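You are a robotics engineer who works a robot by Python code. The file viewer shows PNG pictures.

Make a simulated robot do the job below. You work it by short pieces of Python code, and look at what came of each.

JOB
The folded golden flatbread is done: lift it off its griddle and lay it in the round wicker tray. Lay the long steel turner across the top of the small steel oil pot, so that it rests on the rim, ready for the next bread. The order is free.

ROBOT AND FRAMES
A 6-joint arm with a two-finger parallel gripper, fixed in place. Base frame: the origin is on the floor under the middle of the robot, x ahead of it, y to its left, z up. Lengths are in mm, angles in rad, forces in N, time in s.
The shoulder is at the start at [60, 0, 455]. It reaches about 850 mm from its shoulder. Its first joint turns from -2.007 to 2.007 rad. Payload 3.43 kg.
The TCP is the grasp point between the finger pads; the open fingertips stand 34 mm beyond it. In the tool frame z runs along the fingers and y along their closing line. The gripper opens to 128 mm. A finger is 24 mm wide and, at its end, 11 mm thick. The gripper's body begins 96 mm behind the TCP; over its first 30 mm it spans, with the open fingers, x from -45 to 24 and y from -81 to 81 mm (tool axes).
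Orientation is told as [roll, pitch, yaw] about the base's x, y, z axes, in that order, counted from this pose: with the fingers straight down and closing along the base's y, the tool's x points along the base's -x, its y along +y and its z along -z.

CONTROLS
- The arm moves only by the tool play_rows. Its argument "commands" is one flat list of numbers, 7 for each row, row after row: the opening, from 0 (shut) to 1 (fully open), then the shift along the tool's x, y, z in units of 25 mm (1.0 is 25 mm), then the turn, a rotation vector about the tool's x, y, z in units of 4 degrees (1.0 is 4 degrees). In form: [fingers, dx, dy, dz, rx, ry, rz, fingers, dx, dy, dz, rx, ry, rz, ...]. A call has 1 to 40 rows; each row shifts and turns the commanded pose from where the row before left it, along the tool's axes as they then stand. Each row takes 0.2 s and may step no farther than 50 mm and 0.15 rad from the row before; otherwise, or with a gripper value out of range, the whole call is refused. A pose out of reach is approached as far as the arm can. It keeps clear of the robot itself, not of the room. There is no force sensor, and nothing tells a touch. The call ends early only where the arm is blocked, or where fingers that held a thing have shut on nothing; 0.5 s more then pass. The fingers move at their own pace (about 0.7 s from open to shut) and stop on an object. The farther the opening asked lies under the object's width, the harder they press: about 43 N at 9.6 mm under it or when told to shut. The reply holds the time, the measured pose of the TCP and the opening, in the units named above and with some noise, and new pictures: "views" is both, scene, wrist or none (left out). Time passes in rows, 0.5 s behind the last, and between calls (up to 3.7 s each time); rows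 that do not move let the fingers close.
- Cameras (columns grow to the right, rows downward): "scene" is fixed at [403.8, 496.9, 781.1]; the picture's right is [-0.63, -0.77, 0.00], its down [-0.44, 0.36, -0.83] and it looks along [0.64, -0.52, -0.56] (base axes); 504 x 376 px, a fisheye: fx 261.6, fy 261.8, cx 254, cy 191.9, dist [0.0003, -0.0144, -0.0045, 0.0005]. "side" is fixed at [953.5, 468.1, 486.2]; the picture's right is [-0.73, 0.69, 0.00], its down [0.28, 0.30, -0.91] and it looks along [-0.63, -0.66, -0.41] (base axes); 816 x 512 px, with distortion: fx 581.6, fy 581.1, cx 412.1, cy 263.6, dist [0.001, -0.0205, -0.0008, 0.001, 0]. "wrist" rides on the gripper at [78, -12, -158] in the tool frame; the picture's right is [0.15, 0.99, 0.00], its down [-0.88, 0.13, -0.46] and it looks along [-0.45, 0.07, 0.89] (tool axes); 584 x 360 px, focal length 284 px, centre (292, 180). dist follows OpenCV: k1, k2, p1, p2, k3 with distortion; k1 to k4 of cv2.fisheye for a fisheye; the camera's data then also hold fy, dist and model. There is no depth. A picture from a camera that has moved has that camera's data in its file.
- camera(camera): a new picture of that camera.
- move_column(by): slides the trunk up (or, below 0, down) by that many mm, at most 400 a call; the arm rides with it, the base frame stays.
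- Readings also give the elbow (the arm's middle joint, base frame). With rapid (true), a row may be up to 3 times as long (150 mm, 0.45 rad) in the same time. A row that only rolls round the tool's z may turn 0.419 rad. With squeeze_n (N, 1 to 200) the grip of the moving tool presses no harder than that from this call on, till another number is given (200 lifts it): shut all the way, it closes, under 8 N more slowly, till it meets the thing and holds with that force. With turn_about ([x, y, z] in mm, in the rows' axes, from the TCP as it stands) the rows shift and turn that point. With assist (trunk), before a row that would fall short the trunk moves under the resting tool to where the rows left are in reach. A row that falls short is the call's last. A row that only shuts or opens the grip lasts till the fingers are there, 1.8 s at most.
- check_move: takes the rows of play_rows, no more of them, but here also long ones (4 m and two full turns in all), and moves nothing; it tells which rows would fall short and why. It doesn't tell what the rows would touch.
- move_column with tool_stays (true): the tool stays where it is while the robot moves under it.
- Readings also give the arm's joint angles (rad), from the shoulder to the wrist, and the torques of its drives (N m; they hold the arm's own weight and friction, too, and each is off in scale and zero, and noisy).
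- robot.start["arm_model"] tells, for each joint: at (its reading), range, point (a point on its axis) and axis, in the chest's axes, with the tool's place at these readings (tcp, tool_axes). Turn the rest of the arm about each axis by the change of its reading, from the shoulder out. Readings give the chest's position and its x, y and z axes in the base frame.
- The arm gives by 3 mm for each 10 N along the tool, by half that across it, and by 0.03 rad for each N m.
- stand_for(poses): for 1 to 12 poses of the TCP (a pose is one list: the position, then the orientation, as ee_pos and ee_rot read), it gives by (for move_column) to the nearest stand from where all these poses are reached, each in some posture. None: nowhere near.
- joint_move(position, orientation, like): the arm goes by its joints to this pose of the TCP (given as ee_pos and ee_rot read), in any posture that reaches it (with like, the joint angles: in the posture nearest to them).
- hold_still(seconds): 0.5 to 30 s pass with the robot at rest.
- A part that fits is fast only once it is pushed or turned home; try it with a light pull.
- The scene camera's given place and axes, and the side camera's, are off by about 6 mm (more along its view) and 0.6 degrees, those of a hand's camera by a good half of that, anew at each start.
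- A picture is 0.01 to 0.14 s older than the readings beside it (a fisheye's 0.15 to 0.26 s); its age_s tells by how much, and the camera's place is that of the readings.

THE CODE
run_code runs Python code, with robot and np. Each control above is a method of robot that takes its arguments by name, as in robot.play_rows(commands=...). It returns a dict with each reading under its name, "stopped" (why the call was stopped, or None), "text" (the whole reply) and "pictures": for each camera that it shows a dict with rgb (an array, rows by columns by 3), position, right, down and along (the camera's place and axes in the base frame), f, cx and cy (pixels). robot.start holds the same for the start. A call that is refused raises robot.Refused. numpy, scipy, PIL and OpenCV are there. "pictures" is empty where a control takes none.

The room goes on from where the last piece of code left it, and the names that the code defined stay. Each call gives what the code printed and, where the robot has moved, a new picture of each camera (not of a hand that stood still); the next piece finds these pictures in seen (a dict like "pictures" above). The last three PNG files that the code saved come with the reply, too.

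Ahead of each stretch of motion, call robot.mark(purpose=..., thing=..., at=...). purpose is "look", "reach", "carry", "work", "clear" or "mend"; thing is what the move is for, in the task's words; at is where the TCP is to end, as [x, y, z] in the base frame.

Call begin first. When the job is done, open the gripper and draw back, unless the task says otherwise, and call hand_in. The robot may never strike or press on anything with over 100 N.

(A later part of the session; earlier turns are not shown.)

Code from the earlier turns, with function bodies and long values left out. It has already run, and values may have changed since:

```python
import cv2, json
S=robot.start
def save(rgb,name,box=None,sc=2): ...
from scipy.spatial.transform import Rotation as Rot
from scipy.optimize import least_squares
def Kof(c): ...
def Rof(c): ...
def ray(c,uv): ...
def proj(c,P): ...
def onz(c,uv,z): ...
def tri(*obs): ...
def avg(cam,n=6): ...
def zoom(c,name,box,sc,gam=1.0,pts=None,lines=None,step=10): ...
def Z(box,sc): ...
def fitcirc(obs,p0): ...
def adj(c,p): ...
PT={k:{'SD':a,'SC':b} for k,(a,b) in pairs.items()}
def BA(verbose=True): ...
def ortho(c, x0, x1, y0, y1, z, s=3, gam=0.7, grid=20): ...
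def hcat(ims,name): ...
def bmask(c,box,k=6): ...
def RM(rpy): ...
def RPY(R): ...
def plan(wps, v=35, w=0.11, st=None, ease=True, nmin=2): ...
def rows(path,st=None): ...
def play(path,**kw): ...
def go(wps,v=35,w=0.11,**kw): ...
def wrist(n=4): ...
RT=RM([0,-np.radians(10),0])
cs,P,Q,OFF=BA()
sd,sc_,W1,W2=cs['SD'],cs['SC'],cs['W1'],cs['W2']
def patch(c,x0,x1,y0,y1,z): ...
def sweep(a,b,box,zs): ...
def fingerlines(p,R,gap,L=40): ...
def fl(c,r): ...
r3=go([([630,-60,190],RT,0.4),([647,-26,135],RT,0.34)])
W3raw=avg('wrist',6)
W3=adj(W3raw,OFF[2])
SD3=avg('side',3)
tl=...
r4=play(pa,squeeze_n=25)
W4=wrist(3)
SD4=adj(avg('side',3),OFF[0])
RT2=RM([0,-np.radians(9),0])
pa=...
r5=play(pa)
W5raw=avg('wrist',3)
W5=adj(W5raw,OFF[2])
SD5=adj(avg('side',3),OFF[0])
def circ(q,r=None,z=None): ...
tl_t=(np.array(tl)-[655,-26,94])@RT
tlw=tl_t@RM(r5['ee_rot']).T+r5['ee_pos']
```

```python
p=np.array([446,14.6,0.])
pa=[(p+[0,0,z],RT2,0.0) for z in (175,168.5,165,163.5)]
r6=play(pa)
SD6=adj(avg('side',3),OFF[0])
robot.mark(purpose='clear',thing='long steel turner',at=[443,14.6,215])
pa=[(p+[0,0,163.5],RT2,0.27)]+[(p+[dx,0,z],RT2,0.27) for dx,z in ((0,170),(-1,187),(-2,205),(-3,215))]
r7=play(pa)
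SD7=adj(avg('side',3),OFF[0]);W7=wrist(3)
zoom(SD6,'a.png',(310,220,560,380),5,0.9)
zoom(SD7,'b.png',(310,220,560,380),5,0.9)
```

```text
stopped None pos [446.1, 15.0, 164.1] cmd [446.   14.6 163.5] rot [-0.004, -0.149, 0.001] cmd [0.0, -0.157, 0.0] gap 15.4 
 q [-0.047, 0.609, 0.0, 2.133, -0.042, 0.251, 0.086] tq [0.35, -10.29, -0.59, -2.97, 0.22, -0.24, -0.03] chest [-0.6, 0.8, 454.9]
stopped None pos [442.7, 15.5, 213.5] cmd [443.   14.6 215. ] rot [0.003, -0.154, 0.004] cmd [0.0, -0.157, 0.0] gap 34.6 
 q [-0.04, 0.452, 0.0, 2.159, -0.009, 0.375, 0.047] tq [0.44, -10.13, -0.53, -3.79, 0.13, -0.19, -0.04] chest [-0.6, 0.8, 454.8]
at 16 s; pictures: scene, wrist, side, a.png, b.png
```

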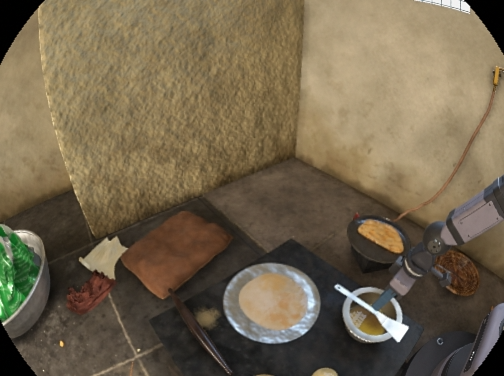

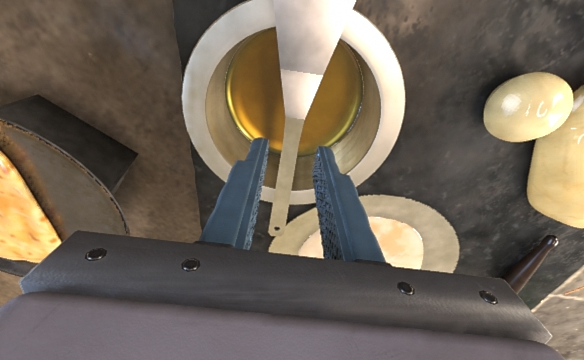

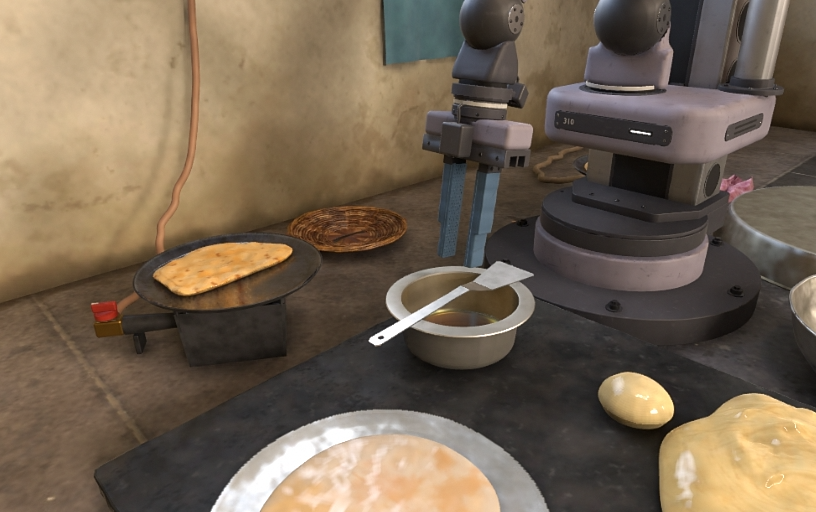

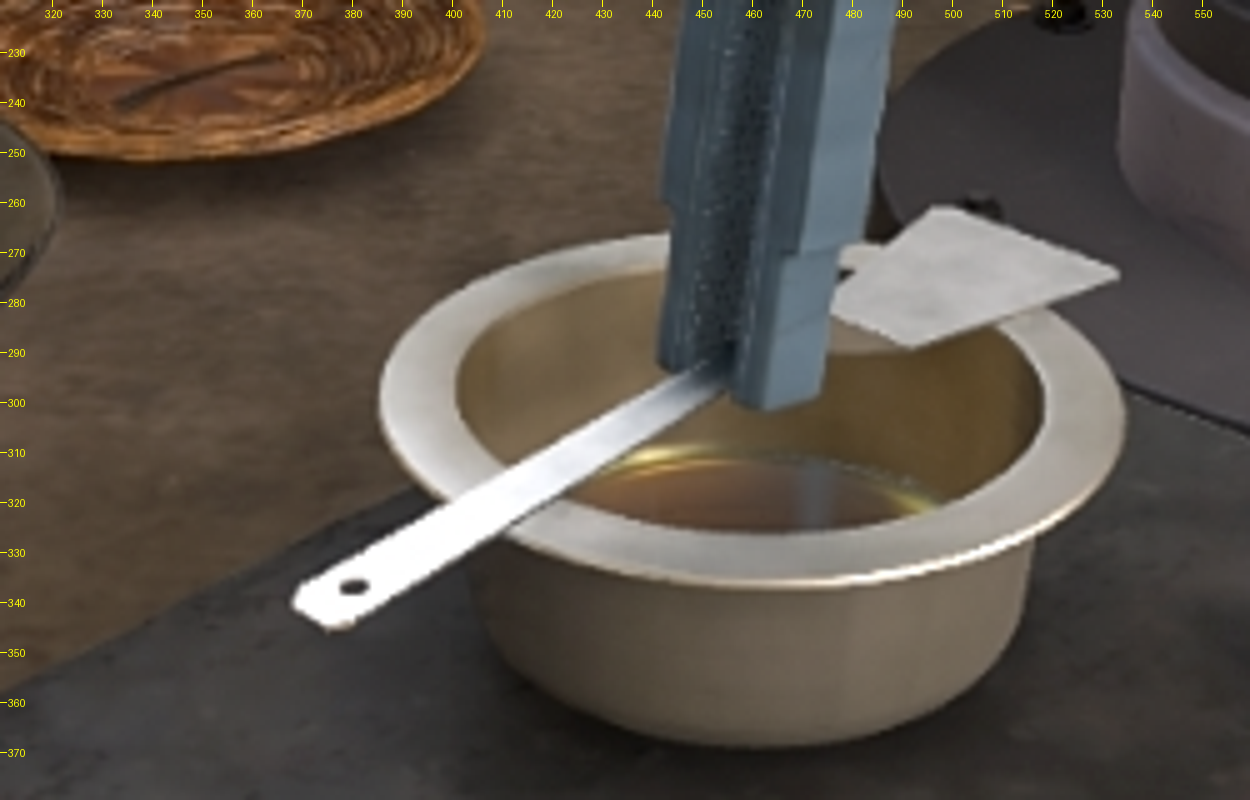

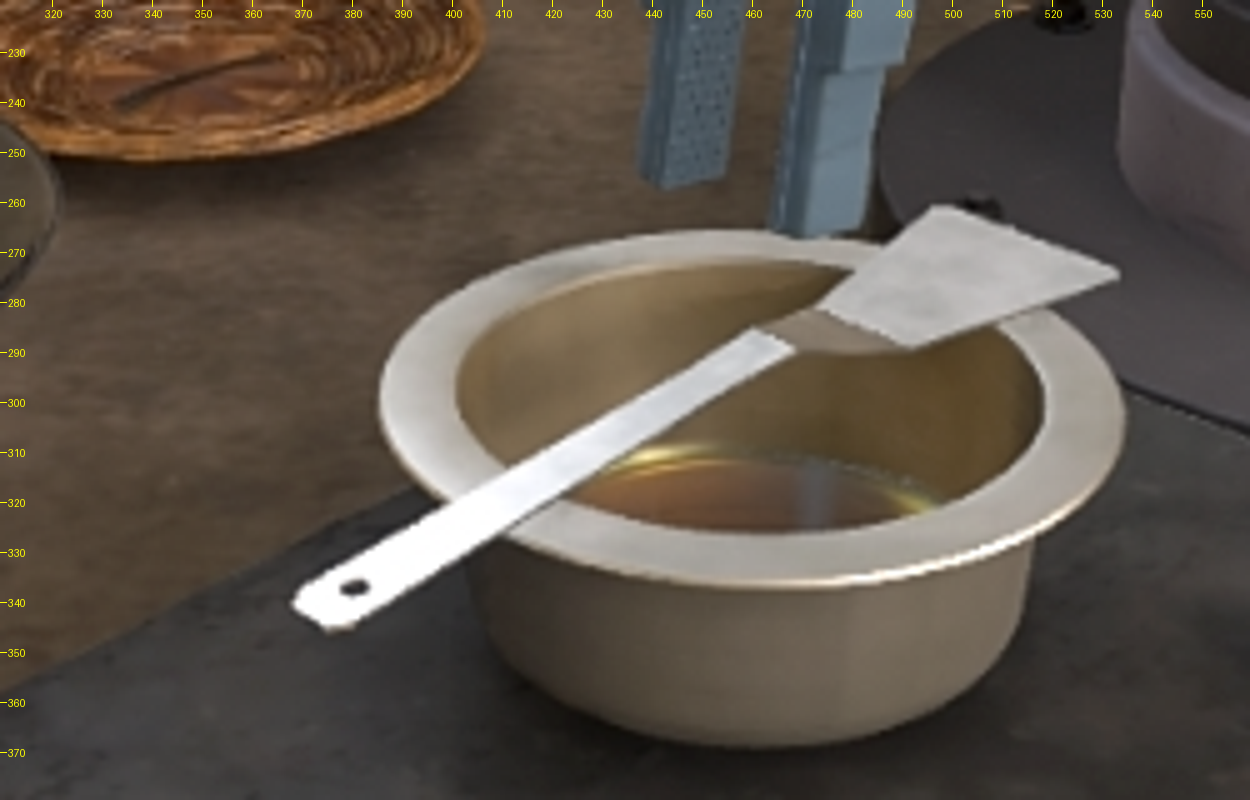

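```python
BO=np.array([[503,-303],[506,-290],[516,-278],[535,-269],[560,-265],[600,-261],[640,-258],[670,-256],[690,-260],[705,-271],[707.5,-280],[707.5,-320],[707,-345],[702,-360],[690,-369],[668,-379],[640,-389],[620,-395],[600,-398],[585,-396],[570,-389],[555,-377],[535,-355],[520,-337],[508,-320]],float)
m=cv2.moments(BO.astype(np.float32));COM=np.array([m['m10']/m['m00'],m['m01']/m['m00']]);print(COM,m['m00'],cv2.minEnclosingCircle(BO.astype(np.float32)))
AM=S['arm_model'];CH=np.array([-0.6,0.8,454.8])
def fk(q):
    R=np.eye(3);t=np.zeros(3);pts=[]
    for i in range(7):
        p=np.array(AM['point'][i]);pts.append(R@p+t+CH)
        if i==2: continue
        Ri=Rot.from_rotvec(np.array(AM['axis'][i])*(q[i]-AM['at'][i])).as_matrix()
        t=t+R@(p-Ri@p);R=R@Ri
    return R@np.array(AM['tcp'])+t+CH,R@np.array(AM['tool_axes']).T,pts
def ik(p,R,q0):
    def f(q):
        a,b,_=fk(q);return np.r_[a-p,300*Rot.from_matrix(b@R.T).as_rotvec(),q[2]]
    s=least_squares(f,q0);return s.x,np.abs(s.fun).max()
def sim(path,q,every=2):
    for i,(p,R,g) in enumerate(path):
        qn,e=ik(p,R,q);pts=fk(qn)[2]
        if i%every==0 or i==len(path)-1: print(i,p,[round(float(a),2) for a in qn],'dq',np.abs(qn-q).max().round(2),'e',round(e,1),'wrist',pts[5],'r',np.linalg.norm(pts[5][:2]).round(),'elb',pts[3])
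        q=qn
    return q
RP=RM([0,-np.radians(39),0])
def corner(c,R=None):
    R=RP if R is None else R
    return np.array(c,float)-R@[12,0,34]
def RH(yaw,down):
    y,d=np.radians([yaw,down]);z=np.array([np.cos(y)*np.cos(d),np.sin(y)*np.cos(d),-np.sin(d)]);x=np.array([np.sin(y),-np.cos(y),0]);return np.c_[x,np.cross(z,x),z]
def stof(pa): return dict(zip('pRg',pa[-1]))
pA=plan([([600,-190,215],RM([0,-.48,0]),.19),(corner([711,-312,160]),RP,.19),(corner([714,-318,127]),RP,.19)])
pB=plan([(corner([714,-318,116]),RP,.19),(corner([630,-316,116]),RP,.19)],st=stof(pA))
RG=RH(-8,3)
pC=plan([(corner([625,-316,165]),RP,.19),([400,-300,200],RG,.3),([360,-292,165],RG,.3),([360,-292,132],RG,.3),([440,-303,128],RG,.3)],st=stof(pB))
pD=plan([([430,-303,170],RG,0),([205,-440,150],RH(-48,12),0),([192,-451,62],RH(-50,19),0)],st=stof(pC))
q=np.array(r7['joint angles'])
for P_ in(pA,pB,pC,pD): q=sim(P_,q);print()
print(robot.check_move(commands=rows((pA+pB+pC+pD)[1::2]))['text'])
```

```text
[ 612.9 -321.4] 22607.5 ((608.0049438476562, -312.28106689453125), 105.41436004638672)
0 [451.1   3.8 215. ] [-0.01, 0.46, 0.0, 2.14, -0.0, 0.36, 0.01] dq 0.03 e 0.0 wrist [407.6   3.7 462.2] r 408.0 elb [223.1   2.2 705.1]
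2 [487.5 -44.8 215. ] [0.12, 0.52, 0.0, 2.06, 0.1, 0.32, -0.21] dq 0.13 e 0.0 wrist [425.5 -44.8 458.2] r 428.0 elb [235.4 -21.1 695.6]
4 [528.3 -98.2 215. ] [0.25, 0.6, 0.0, 1.93, 0.28, 0.3, -0.51] dq 0.15 e 0.0 wrist [446.1 -98.2 452.2] r 457.0 elb [249.8 -48.  680.2]
6 [ 569.4 -151.1  215. ] [0.36, 0.7, -0.0, 1.76, 0.47, 0.31, -0.78] dq 0.13 e 0.0 wrist [ 467.6 -151.1  444.4] r 491.0 elb [264.3 -75.5 658.9]
8 [ 611.7 -204.5  214.8] [0.44, 0.83, 0.0, 1.55, 0.61, 0.37, -0.98] dq 0.12 e 0.0 wrist [ 490.9 -204.5  434.8] r 532.0 elb [ 278.7 -103.6  629.3]
10 [ 663.1 -266.2  209.3] [0.52, 1.04, -0.0, 1.18, 0.64, 0.48, -1.03] dq 0.2 e 0.0 wrist [ 524.  -266.3  418.3] r 588.0 elb [ 296.9 -135.7  574.7]
12 [ 697.8 -310.   195.8] [0.57, 1.26, 0.0, 0.83, 0.68, 0.57, -1.07] dq 0.14 e 0.0 wrist [ 541.5 -310.1  392.2] r 624.0 elb [ 306.  -158.2  512.7]
14 [ 701.9 -318.   161. ] [0.58, 1.39, -0.0, 0.69, 0.69, 0.58, -1.07] dq 0.05 e 0.0 wrist [ 544. -318.  356.] r 630.0 elb [ 308.7 -163.3  473.3]

0 [ 701.9 -318.   150. ] [0.58, 1.42, 0.0, 0.66, 0.69, 0.57, -1.08] dq 0.03 e 0.0 wrist [ 544. -318.  345.] r 630.0 elb [ 309.1 -163.5  463.4]
2 [ 670.2 -317.2  150. ] [0.61, 1.28, -0.0, 0.96, 0.9, 0.48, -1.34] dq 0.23 e 0.0 wrist [ 512.2 -317.3  345. ] r 603.0 elb [ 300.4 -168.5  506.4]
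4 [ 617.9 -316.   150. ] [0.67, 1.13, 0.0, 1.28, 1.22, 0.43, -1.73] dq 0.15 e 0.0 wrist [ 460. -316.  345.] r 558.0 elb [ 282.  -175.3  548.9]

0 [ 616.8 -316.   166.6] [0.67, 1.09, -0.0, 1.31, 1.18, 0.44, -1.7] dq 0.04 e 0.0 wrist [ 458.9 -316.   361.6] r 557.0 elb [ 278.3 -172.8  561.4]
2 [ 609.1 -316.   199.1] [0.67, 0.98, -0.0, 1.43, 1.27, 0.41, -1.85] dq 0.23 e 0.0 wrist [ 446.2 -307.6  389.8] r 542.0 elb [ 267.3 -165.   591.6]
4 [ 594.9 -315.5  199.4] [0.68, 0.93, -0.0, 1.61, 1.89, 0.38, -2.65] dq 0.41 e 0.0 wrist [ 417.9 -286.7  374.9] r 507.0 elb [ 261.3 -161.1  604.6]
6 [ 575.6 -314.6  199.6] [0.69, 0.91, 0.0, 1.77, 2.35, 0.51, -3.3] dq 0.29 e 0.0 wrist [ 384.2 -269.6  355.6] r 469.0 elb [ 255.5 -162.5  610.6]
8 [ 551.8 -313.2  199.8] [0.73, 0.91, 0.0, 1.91, 2.54, 0.73, -3.71] dq 0.18 e 0.0 wrist [ 346.4 -257.1  332.8] r 431.0 elb [ 250.  -170.5  608.9]
10 [ 524.  -311.3  199.9] [0.79, 0.95, 0.0, 2.01, 2.57, 0.97, -3.99] dq 0.14 e 0.0 wrist [ 305.7 -249.5  307.4] r 395.0 elb [ 243.1 -185.9  599.1]
12 [ 492.8 -308.8  199.9] [0.88, 1.02, 0.0, 2.08, 2.51, 1.2, -4.24] dq 0.12 e 0.0 wrist [ 263.2 -247.2  280.7] r 361.0 elb [ 231.3 -208.5  581.5]
14 [ 458.8 -305.9  200. ] [1.0, 1.1, 0.0, 2.1, 2.38, 1.4, -4.48] dq 0.12 e 0.0 wrist [ 220.  -250.2  253.7] r 333.0 elb [ 210.6 -235.5  558.2]
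16 [ 422.7 -302.4  200. ] [1.14, 1.19, -0.0, 2.08, 2.18, 1.53, -4.71] dq 0.11 e 0.0 wrist [ 177.2 -258.1  227.8] r 313.0 elb [ 178.9 -262.   532.8]
18 [ 376.5 -295.6  188.1] [1.31, 1.28, 0.0, 2.05, 1.97, 1.59, -4.89] dq 0.1 e 0.0 wrist [ 128.2 -260.8  201.2] r 291.0 elb [ 134.4 -284.2  505.3]
20 [ 360.8 -292.1  131.3] [1.37, 1.48, 0.0, 1.89, 1.92, 1.6, -4.93] dq 0.09 e 0.0 wrist [ 112.5 -257.2  144.4] r 281.0 elb [ 119.7 -292.   447.4]
22 [ 418.3 -300.   128.1] [1.18, 1.48, -0.0, 1.81, 2.11, 1.6, -4.84] dq 0.11 e 0.0 wrist [ 170.1 -265.1  141.2] r 315.0 elb [ 174.3 -275.2  446.1]
23 [ 440. -303.  128.] [1.11, 1.48, 0.0, 1.77, 2.17, 1.58, -4.8] dq 0.06 e 0.0 wrist [ 191.8 -268.1  141.1] r 330.0 elb [ 191.4 -267.4  446.2]

0 [ 437.6 -303.   145.5] [1.12, 1.42, -0.0, 1.83, 2.16, 1.58, -4.81] dq 0.06 e 0.0 wrist [ 189.4 -268.1  158.6] r 328.0 elb [ 189.5 -268.3  463.6]
2 [ 412.7 -308.4  169.7] [1.16, 1.33, -0.0, 2.0, 2.21, 1.61, -4.85] dq 0.08 e 0.0 wrist [ 168.8 -251.9  187.7] r 303.0 elb [ 177.3 -271.5  492. ]
4 [ 347.1 -344.9  167.3] [1.34, 1.31, 0.0, 2.09, 2.22, 1.61, -4.9] dq 0.1 e 0.0 wrist [ 118.5 -245.4  195.6] r 272.0 elb [ 128.4 -287.   497.6]
6 [ 269.3 -395.1  161.9] [1.55, 1.29, 0.0, 2.09, 2.2, 1.55, -4.9] dq 0.1 e 0.0 wrist [  63.8 -256.2  200.8] r 264.0 elb [  64.4 -294.2  503.5]
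8 [ 212.9 -434.   153.4] [1.65, 1.28, -0.0, 2.08, 2.29, 1.52, -4.88] dq 0.07 e 0.0 wrist [  37.8 -261.   202.5] r 264.0 elb [  35.1 -292.9  505.8]
10 [ 195.5 -447.7  114.3] [1.65, 1.35, 0.0, 2.01, 2.37, 1.45, -4.87] dq 0.07 e 0.0 wrist [  37.2 -265.2  182.4] r 268.0 elb [  34.7 -295.6  485.8]
12 [ 192. -451.   62.] [1.64, 1.48, -0.0, 1.87, 2.41, 1.39, -4.86] dq 0.05 e 0.0 wrist [  39.5 -269.2  143.7] r 272.0 elb [  37.3 -297.3  447.4]

would fall short: row 14, 15, 16, 17, 18, 19, 20, 21, 22, 23, 24, 25, 26, 27, 28 (row 14: joint 6 at its end (1 is at the shoulder); short by 22.0 mm and 0.209 rad; another posture of the arm reaches the last pose; with assist the robot looks for a place from which the rows are in reach)
at 16 s; pictures: scene, wrist, side
```

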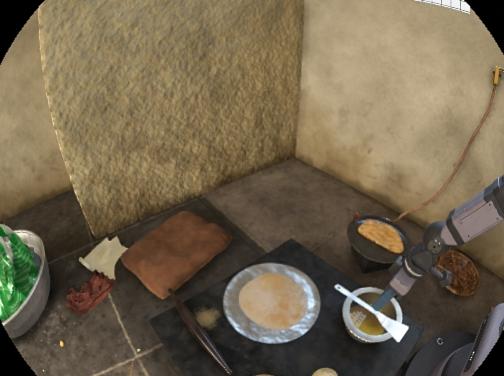

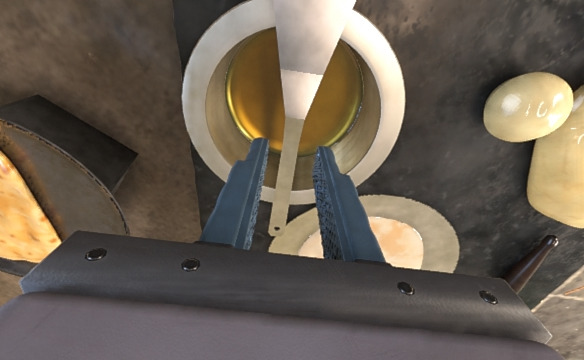

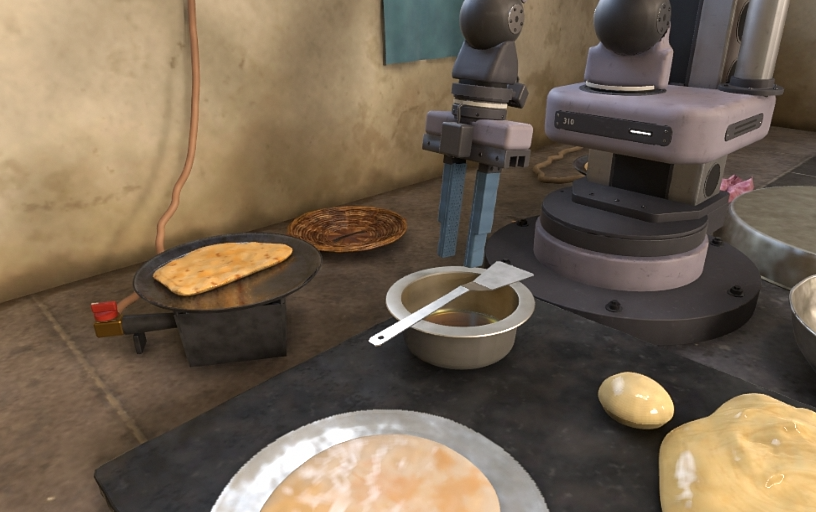

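```python
def RH(yaw,down,roll=0):
    y,d=np.radians([yaw,down]);z=np.array([np.cos(y)*np.cos(d),np.sin(y)*np.cos(d),-np.sin(d)]);x=-np.array([np.sin(y),-np.cos(y),0]);return np.c_[x,np.cross(z,x),z]@Rot.from_euler('z',roll,degrees=True).as_matrix()
RG=RH(-8,3)
pA=plan([([600,-190,215],RM([0,-.48,0]),.19),(corner([711,-312,160]),RP,.19),(corner([714,-319,128]),RP,.19)])
pC=plan([(corner([625,-316,165]),RP,.19),([400,-300,200],RG,.3),([360,-292,165],RG,.3),([360,-292,132],RG,.3),([440,-303,128],RG,.3)],st=stof(pB))
pD=plan([([430,-303,170],RG,0),([205,-440,150],RH(-48,12),0),([192,-451,62],RH(-50,19),0)],st=stof(pC))
q=np.array(r7['joint angles']);q=sim(pA+pB+pC+pD,q,6)
t=robot.check_move(commands=rows((pA+pB+pC+pD)[1::2]))['text'];print(t)
if t.startswith('every row'):
    robot.mark(purpose='reach',thing='folded golden flatbread',at=[float(a) for a in corner([714,-319,116])])
    r8=play(pA)
    W8raw=avg('wrist',6);W8=adj(W8raw,OFF[2]);SD8=adj(avg('side',4),OFF[0])
    B3=lambda z,O=BO:np.c_[np.r_[O,O[:1]],np.full(len(O)+1,z)]
    zoom(W8,'a.png',(130,0,450,260),4.5,0.7,lines=[proj(W8,B3(118))]+fl(W8,r8))
    zoom(SD8,'b.png',(125,220,245,315),11,0.7,lines=[proj(sd,B3(118))]+fl(sd,r8))
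```

```text
0 [451.    3.8 215. ] [-0.01, 0.46, 0.0, 2.15, -0.0, 0.36, 0.01] dq 0.03 e 0.0 wrist [407.6   3.8 462.2] r 408.0 elb [223.1   2.2 705.1]
6 [ 569.2 -150.8  215. ] [0.36, 0.7, 0.0, 1.76, 0.47, 0.31, -0.78] dq 0.13 e 0.0 wrist [ 467.5 -150.9  444.5] r 491.0 elb [264.2 -75.3 659. ]
12 [ 697.6 -309.5  196. ] [0.57, 1.26, -0.0, 0.84, 0.68, 0.57, -1.06] dq 0.15 e 0.0 wrist [ 541.5 -309.5  392.5] r 624.0 elb [ 306.  -157.9  513.4]
18 [ 637.8 -316.5  150. ] [0.65, 1.18, -0.0, 1.18, 1.1, 0.44, -1.59] dq 0.25 e 0.0 wrist [ 479.9 -316.5  345. ] r 575.0 elb [ 289.4 -172.7  535. ]
24 [ 596.  -315.6  199.4] [0.76, 1.01, -0.0, 1.45, 1.46, 0.59, -1.78] dq 0.11 e 0.0 wrist [ 414.1 -334.2  371.3] r 532.0 elb [ 255.4 -184.3  584.4]
30 [ 532.4 -311.9  199.9] [0.94, 1.05, 0.0, 1.72, 1.89, 0.99, -1.87] dq 0.07 e 0.0 wrist [ 305.3 -338.1  303.5] r 456.0 elb [ 220.8 -221.7  572.5]
36 [ 439.9 -304.1  200. ] [1.15, 1.18, 0.0, 1.97, 2.04, 1.44, -1.77] dq 0.07 e 0.0 wrist [ 191.5 -292.4  233.7] r 349.0 elb [ 177.5 -261.4  536.9]
42 [ 382.8 -295.1  128.9] [1.29, 1.48, -0.0, 1.86, 1.99, 1.6, -1.76] dq 0.08 e 0.0 wrist [ 134.6 -260.3  142. ] r 293.0 elb [ 142.2 -286.4  445.8]
48 [ 383.6 -323.4  168.8] [1.23, 1.32, -0.0, 2.05, 2.23, 1.62, -1.74] dq 0.07 e 0.0 wrist [ 146.2 -245.   191.9] r 285.0 elb [ 158.1 -278.6  494.9]
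54 [ 202.1 -442.3  145.4] [1.65, 1.28, -0.0, 2.08, 2.36, 1.5, -1.73] dq 0.07 e 0.0 wrist [  39.4 -259.7  201.9] r 263.0 elb [  36.8 -293.1  505.1]
57 [ 192. -451.   62.] [1.64, 1.48, -0.0, 1.87, 2.41, 1.39, -1.72] dq 0.05 e 0.0 wrist [  39.4 -269.2  143.7] r 272.0 elb [  37.3 -297.3  447.4]
every row is in reach
stopped None pos [702.8, -319.2, 162.2] cmd [ 701.9 -319.   162. ] rot [0.006, -0.679, -0.002] cmd [0.0, -0.681, 0.0] gap 24.4 
 q [0.581, 1.395, 0.0, 0.677, 0.677, 0.59, -1.063] tq [0.44, -19.05, -0.92, -5.41, 0.6, -0.55, -0.06] chest [-0.6, 0.8, 454.9]
at 20 s; pictures: scene, wrist, side, a.png, b.png
```

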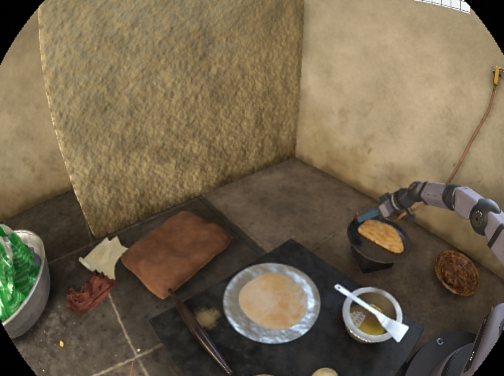

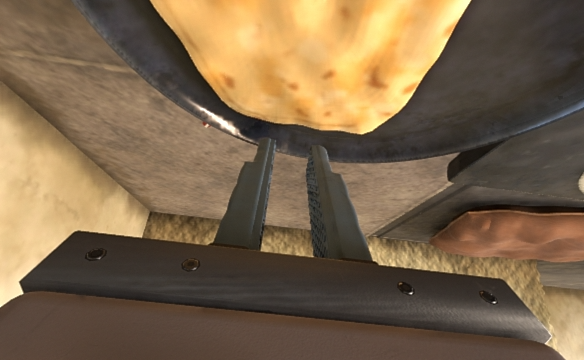

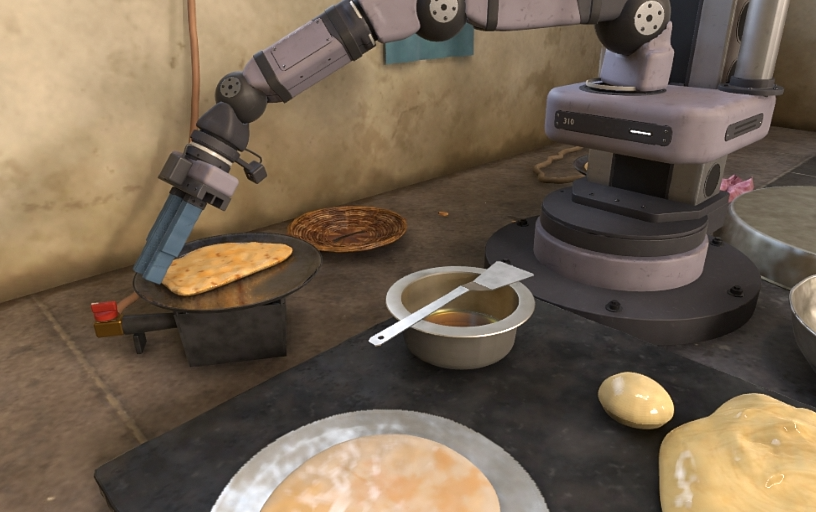

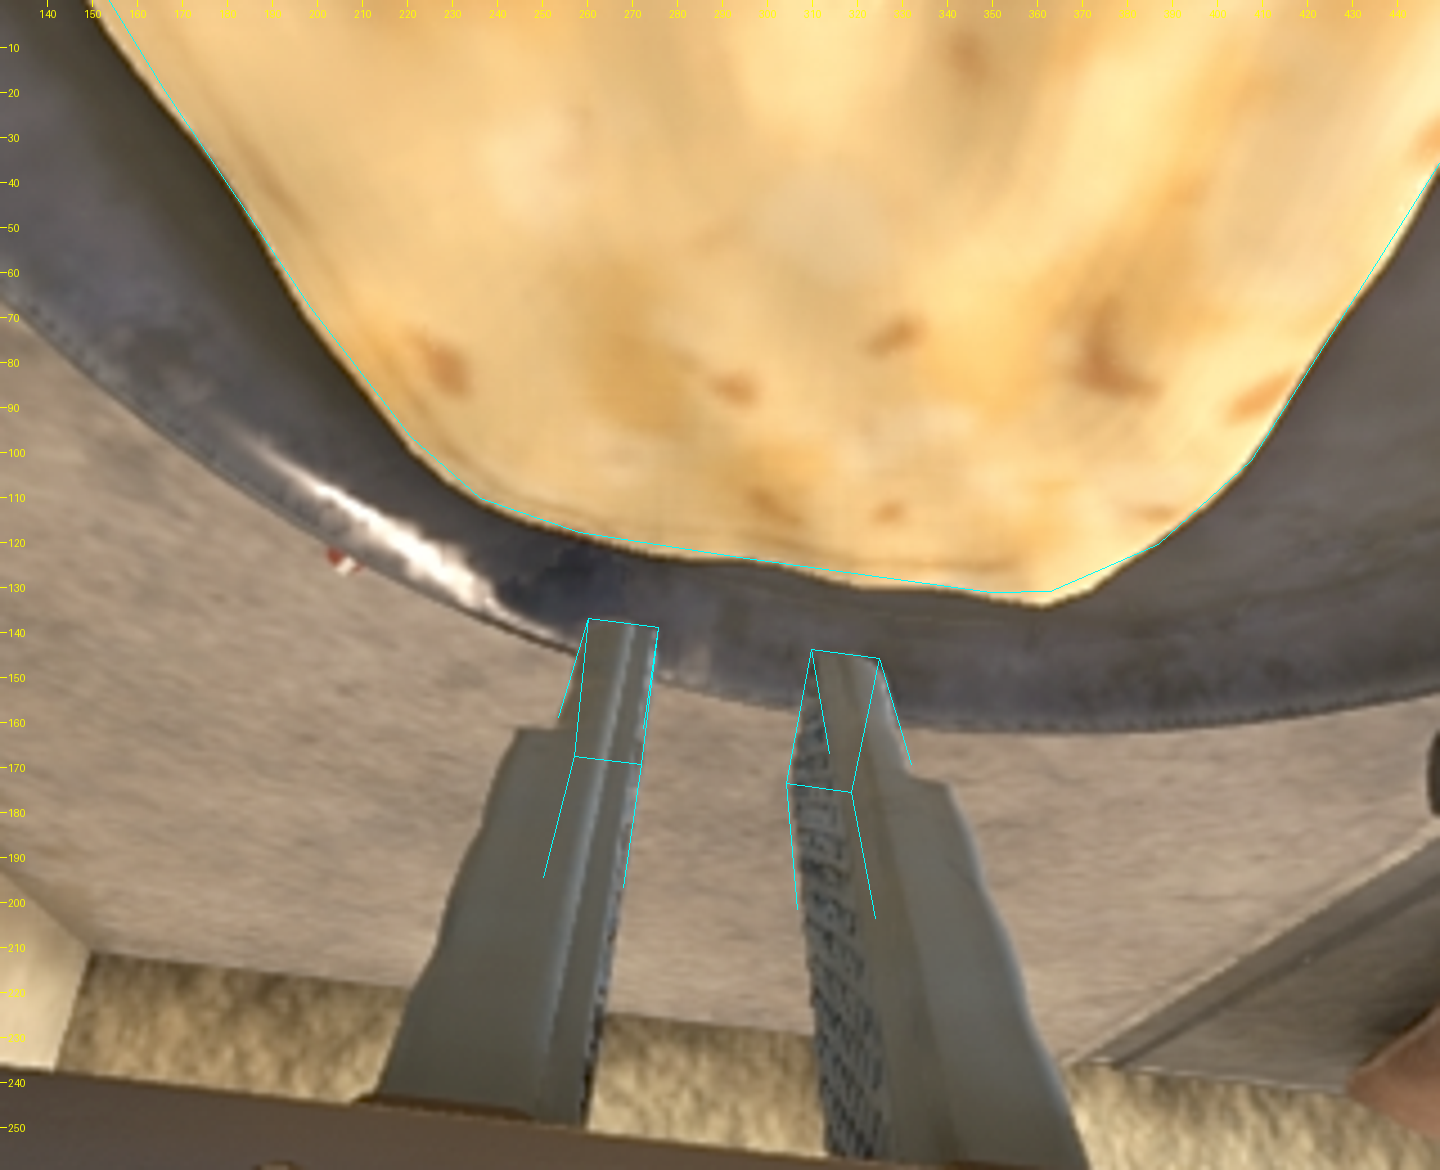

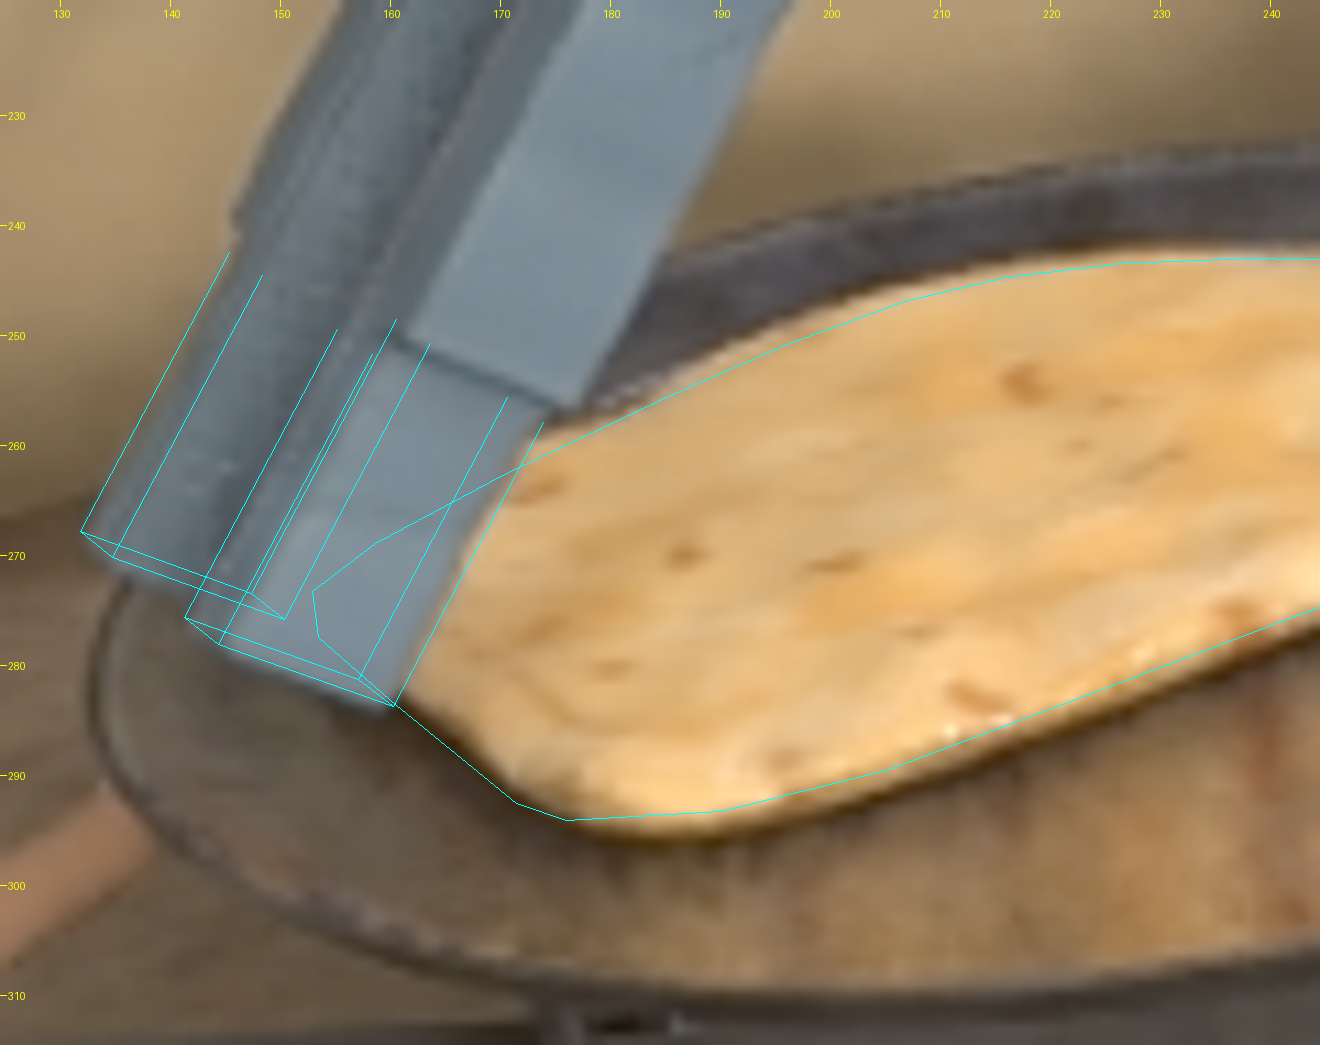

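```python
H=Z((130,0),4.5)
for k,uv in {'s6':H(1262,397),'s7':H(897,336),'s8':H(733,388),'s9':H(889,513)}.items():
    print(k,*tri((sd,PT[k]['SD']),(W8,uv)),*tri((W2,PT[k]['W2']),(W8,uv)))
for n,box in {'floor2':(625,690,-248,-210),'floor3':(620,660,-235,-190),'bread2':(625,690,-350,-275)}.items():
    print(n,sweep(W8,W2,box,np.arange(100,135,.25)))
```

```text
s6 [ 655.2 -262.   121.1] [0.4, 0.4] [ 653.8 -262.7  121.9] [0.8, 0.8]
s7 [ 651.9 -307.7  123.5] [0.6, 0.6] [ 650.4 -308.1  124.7] [0.8, 0.8]
s8 [ 665.2 -325.6  123.1] [0.2, 0.2] [ 662.5 -325.4  124.8] [0.8, 0.8]
s9 [ 686.2 -301.   122. ] [0.2, 0.2] [ 684.  -301.2  123.3] [0.7, 0.7]
floor2 (np.float64(113.25), 0.61)
floor3 (np.float64(112.75), 0.57)
bread2 (np.float64(122.75), 0.73)
at 20 s; pictures: none, as the robot has not moved
```

```python
robot.mark(purpose='work',thing='folded golden flatbread',at=[float(a) for a in corner([632,-319,116])])
pa=[(corner([x,-319,z]),RP,.19) for x,z in ((714.5,122),(714.5,118),(713,116.2),(708,116.2),(701,116.2),(694,116.2),(688,116.2))]
r9=play(pa)
W9=wrist(3);SD9=adj(avg('side',4),OFF[0])
zoom(W9,'a.png',(130,0,450,260),3.5,0.7,lines=[proj(W9,B3(118)),proj(W9,circ(Q['griddle'])[:15]),proj(W9,circ(Q['griddle'])[-15:])])
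zoom(SD9,'b.png',(125,215,335,320),7.5,0.7,lines=[proj(sd,B3(118)),proj(sd,circ(Q['griddle']))])
```

```text
stopped None pos [677.9, -317.8, 150.4] cmd [ 675.9 -319.   150.2] rot [0.003, -0.681, -0.002] cmd [0.0, -0.681, 0.0] gap 24.4 
 q [0.607, 1.304, 0.0, 0.911, 0.859, 0.497, -1.288] tq [0.6, -18.15, -0.68, -5.05, 0.43, -0.35, -0.01] chest [-0.6, 0.8, 454.8]
at 21 s; pictures: scene, wrist, side, a.png, b.png
```

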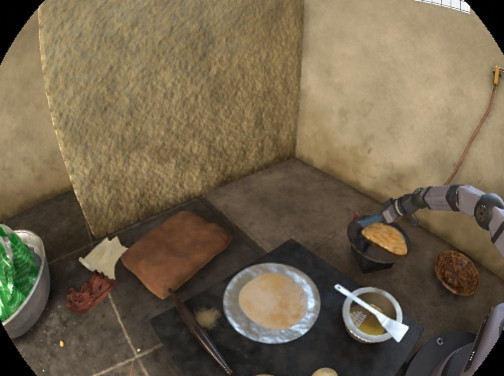

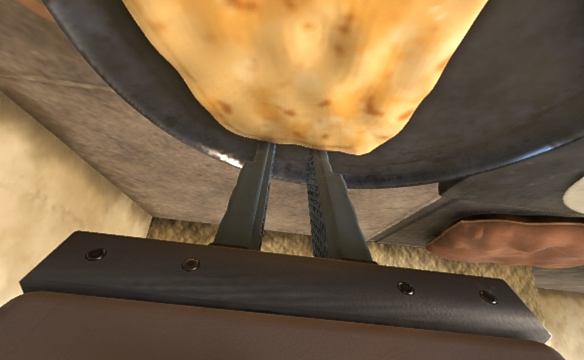

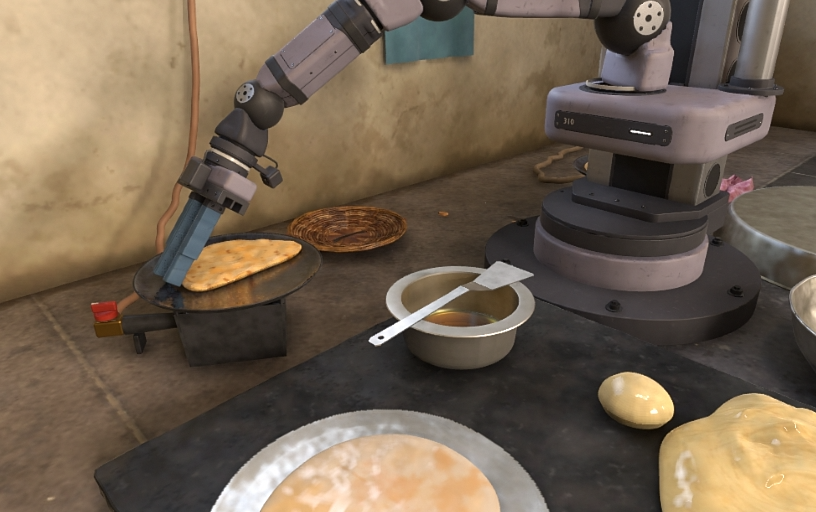

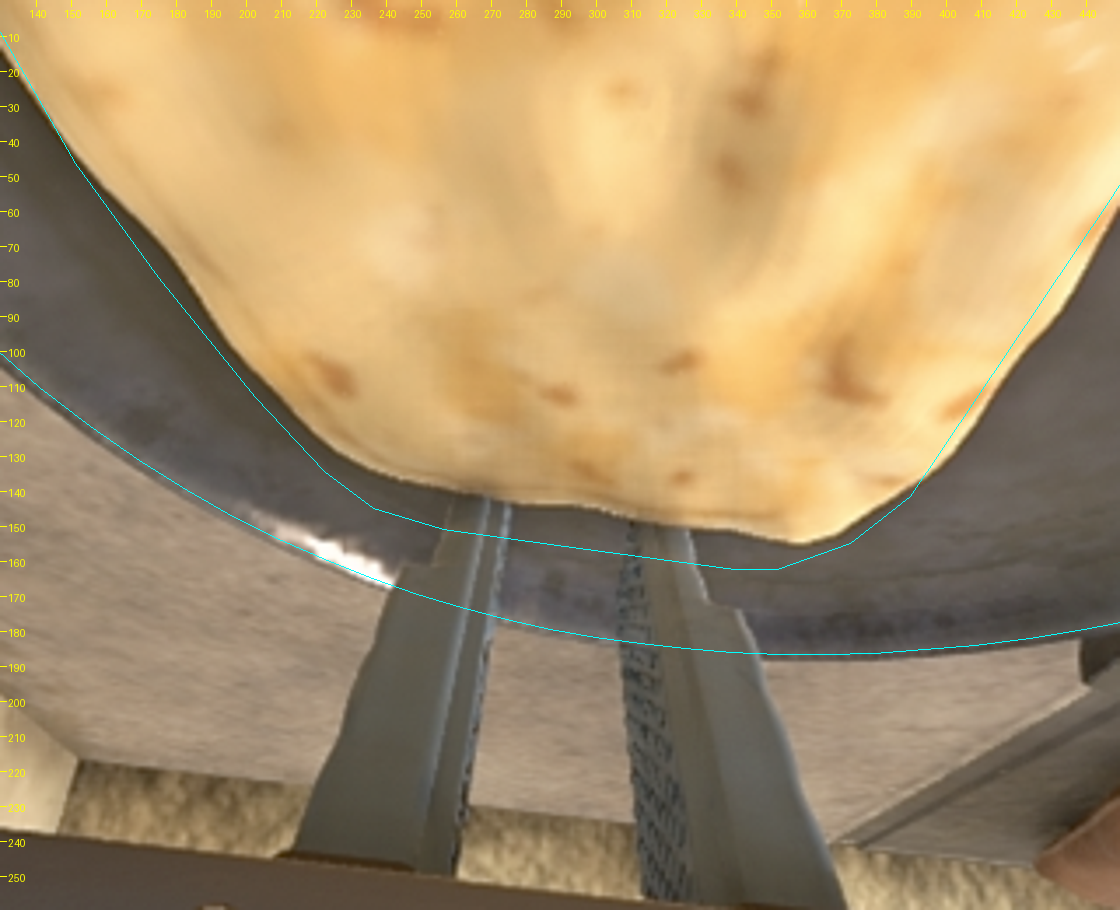

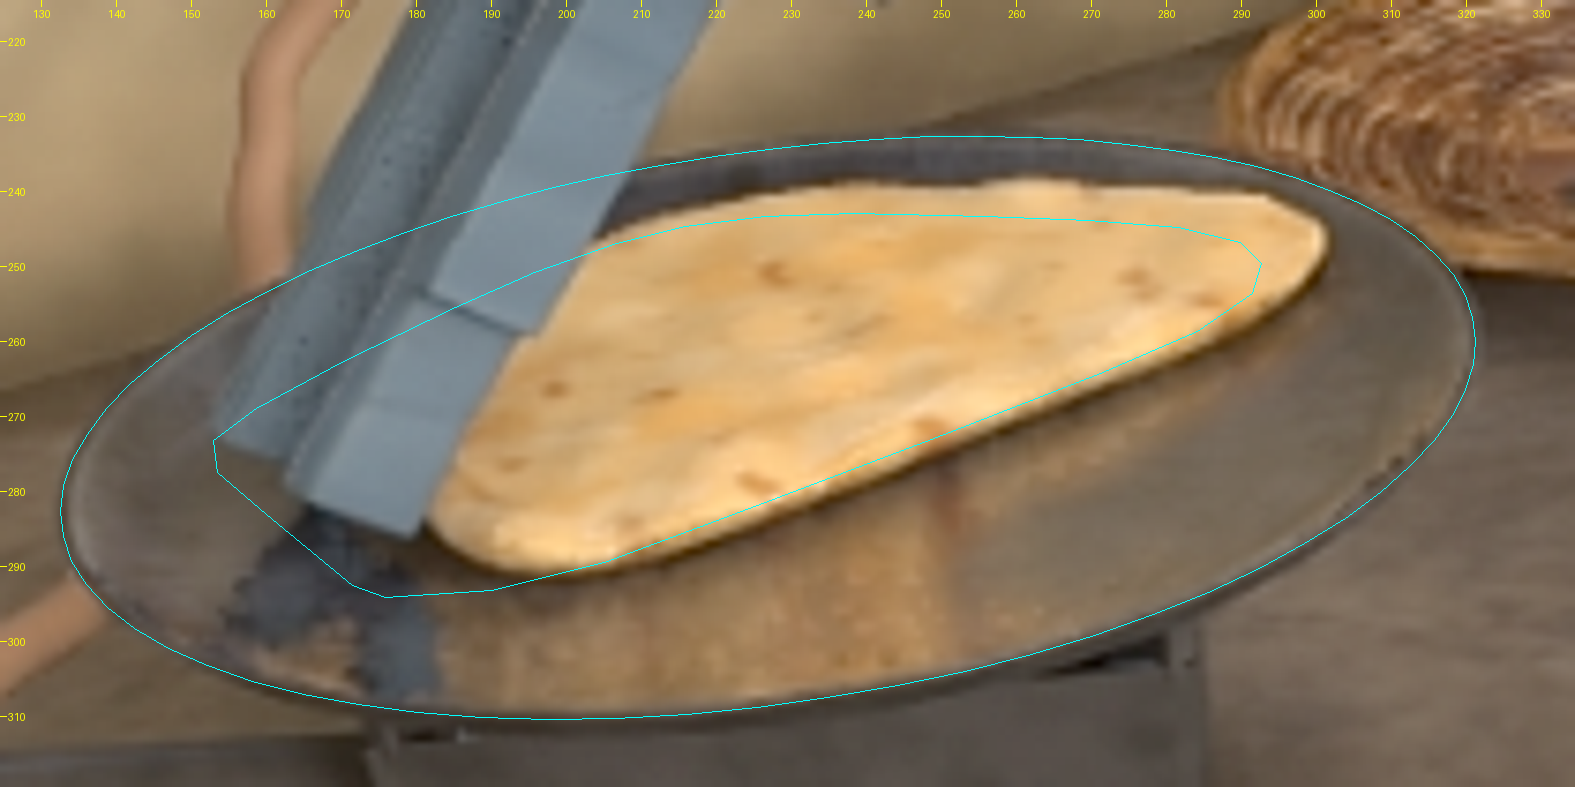

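```python
pa=[(corner([x,-319.5,z]),RP,.19) for x,z in ((683,115.7),(675,115.5),(667,115.5),(659,115.5),(654,115.5))]
r10=play(pa)
SD10=adj(avg('side',4),OFF[0])
zoom(SD10,'b.png',(125,215,335,320),7.5,0.7,lines=[proj(sd,B3(118)),proj(sd,circ(Q['griddle']))])
```

```text
stopped None pos [643.2, -319.0, 150.6] cmd [ 641.9 -319.5  149.5] rot [0.003, -0.681, -0.002] cmd [0.0, -0.681, 0.0] gap 24.4 
 q [0.646, 1.197, 0.0, 1.14, 1.061, 0.452, -1.545] tq [0.61, -17.29, -0.78, -4.99, 0.34, -0.14, 0.04] chest [-0.6, 0.8, 454.8]
at 23 s; pictures: scene, wrist, side, b.png
```

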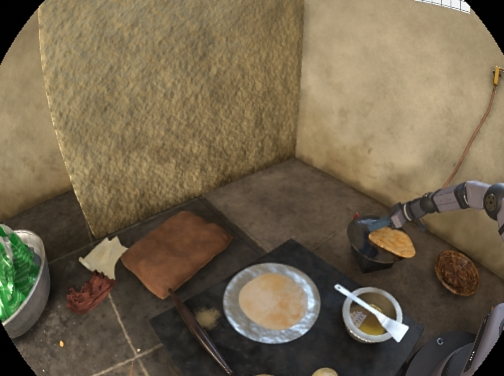

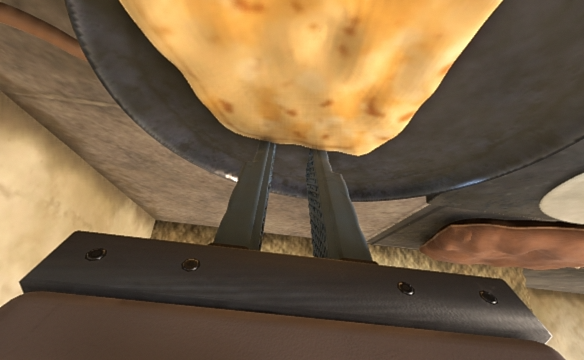

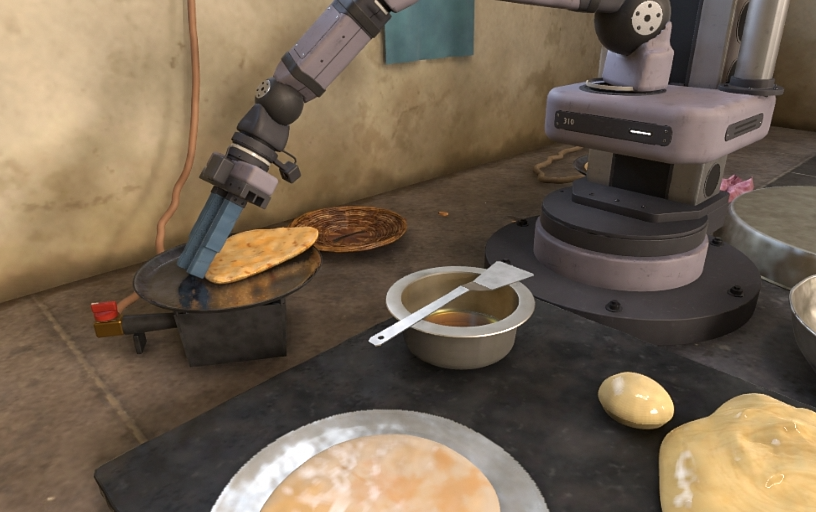

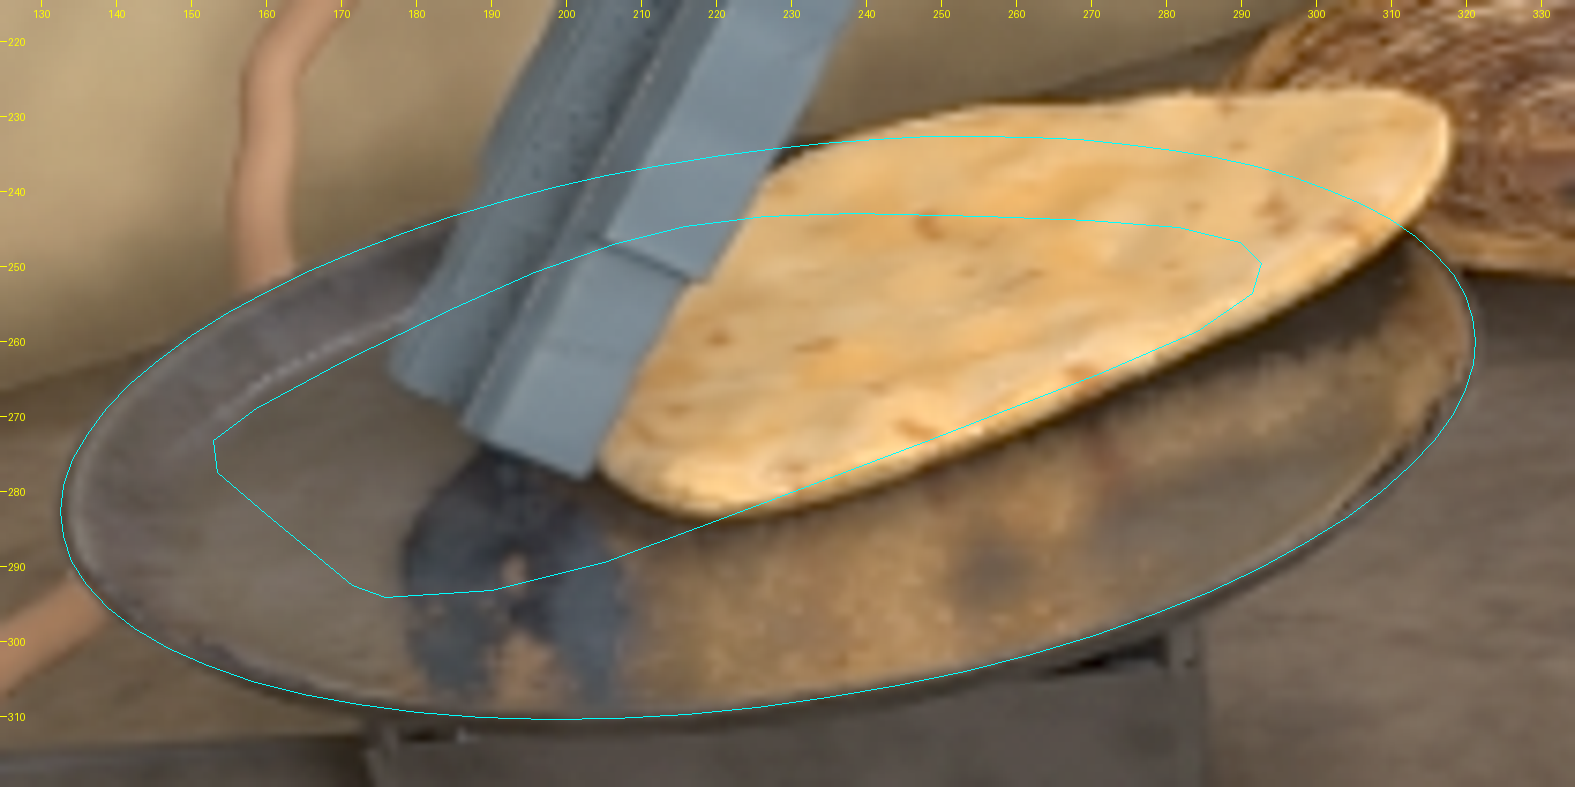

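```python
pa=[(corner([x,-319.5,115.5]),RP,.19) for x in (649,642,635,630)]
r11=play(pa)
SD11=adj(avg('side',5),OFF[0]);SC11=adj(avg('scene',5),OFF[1]);W11=wrist(3)
zoom(SD11,'a.png',(190,205,350,295),10,0.9,lines=[proj(sd,circ(Q['griddle']))])
zoom(SC11,'b.png',(340,205,435,275),12,0.9,lines=[proj(sc_,circ(Q['griddle']))])
zoom(W11,'c.png',(100,0,520,200),3.5,0.9)
```

```text
stopped None pos [617.8, -318.1, 150.3] cmd [ 617.9 -319.5  149.5] rot [0.004, -0.679, -0.002] cmd [0.0, -0.681, 0.0] gap 24.4 
 q [0.674, 1.136, 0.0, 1.276, 1.201, 0.436, -1.721] tq [0.45, -16.59, -0.73, -4.82, 0.32, 0.0, 0.08] chest [-0.6, 0.8, 454.8]
at 24 s; pictures: scene, wrist, side, a.png, b.png, c.png
```

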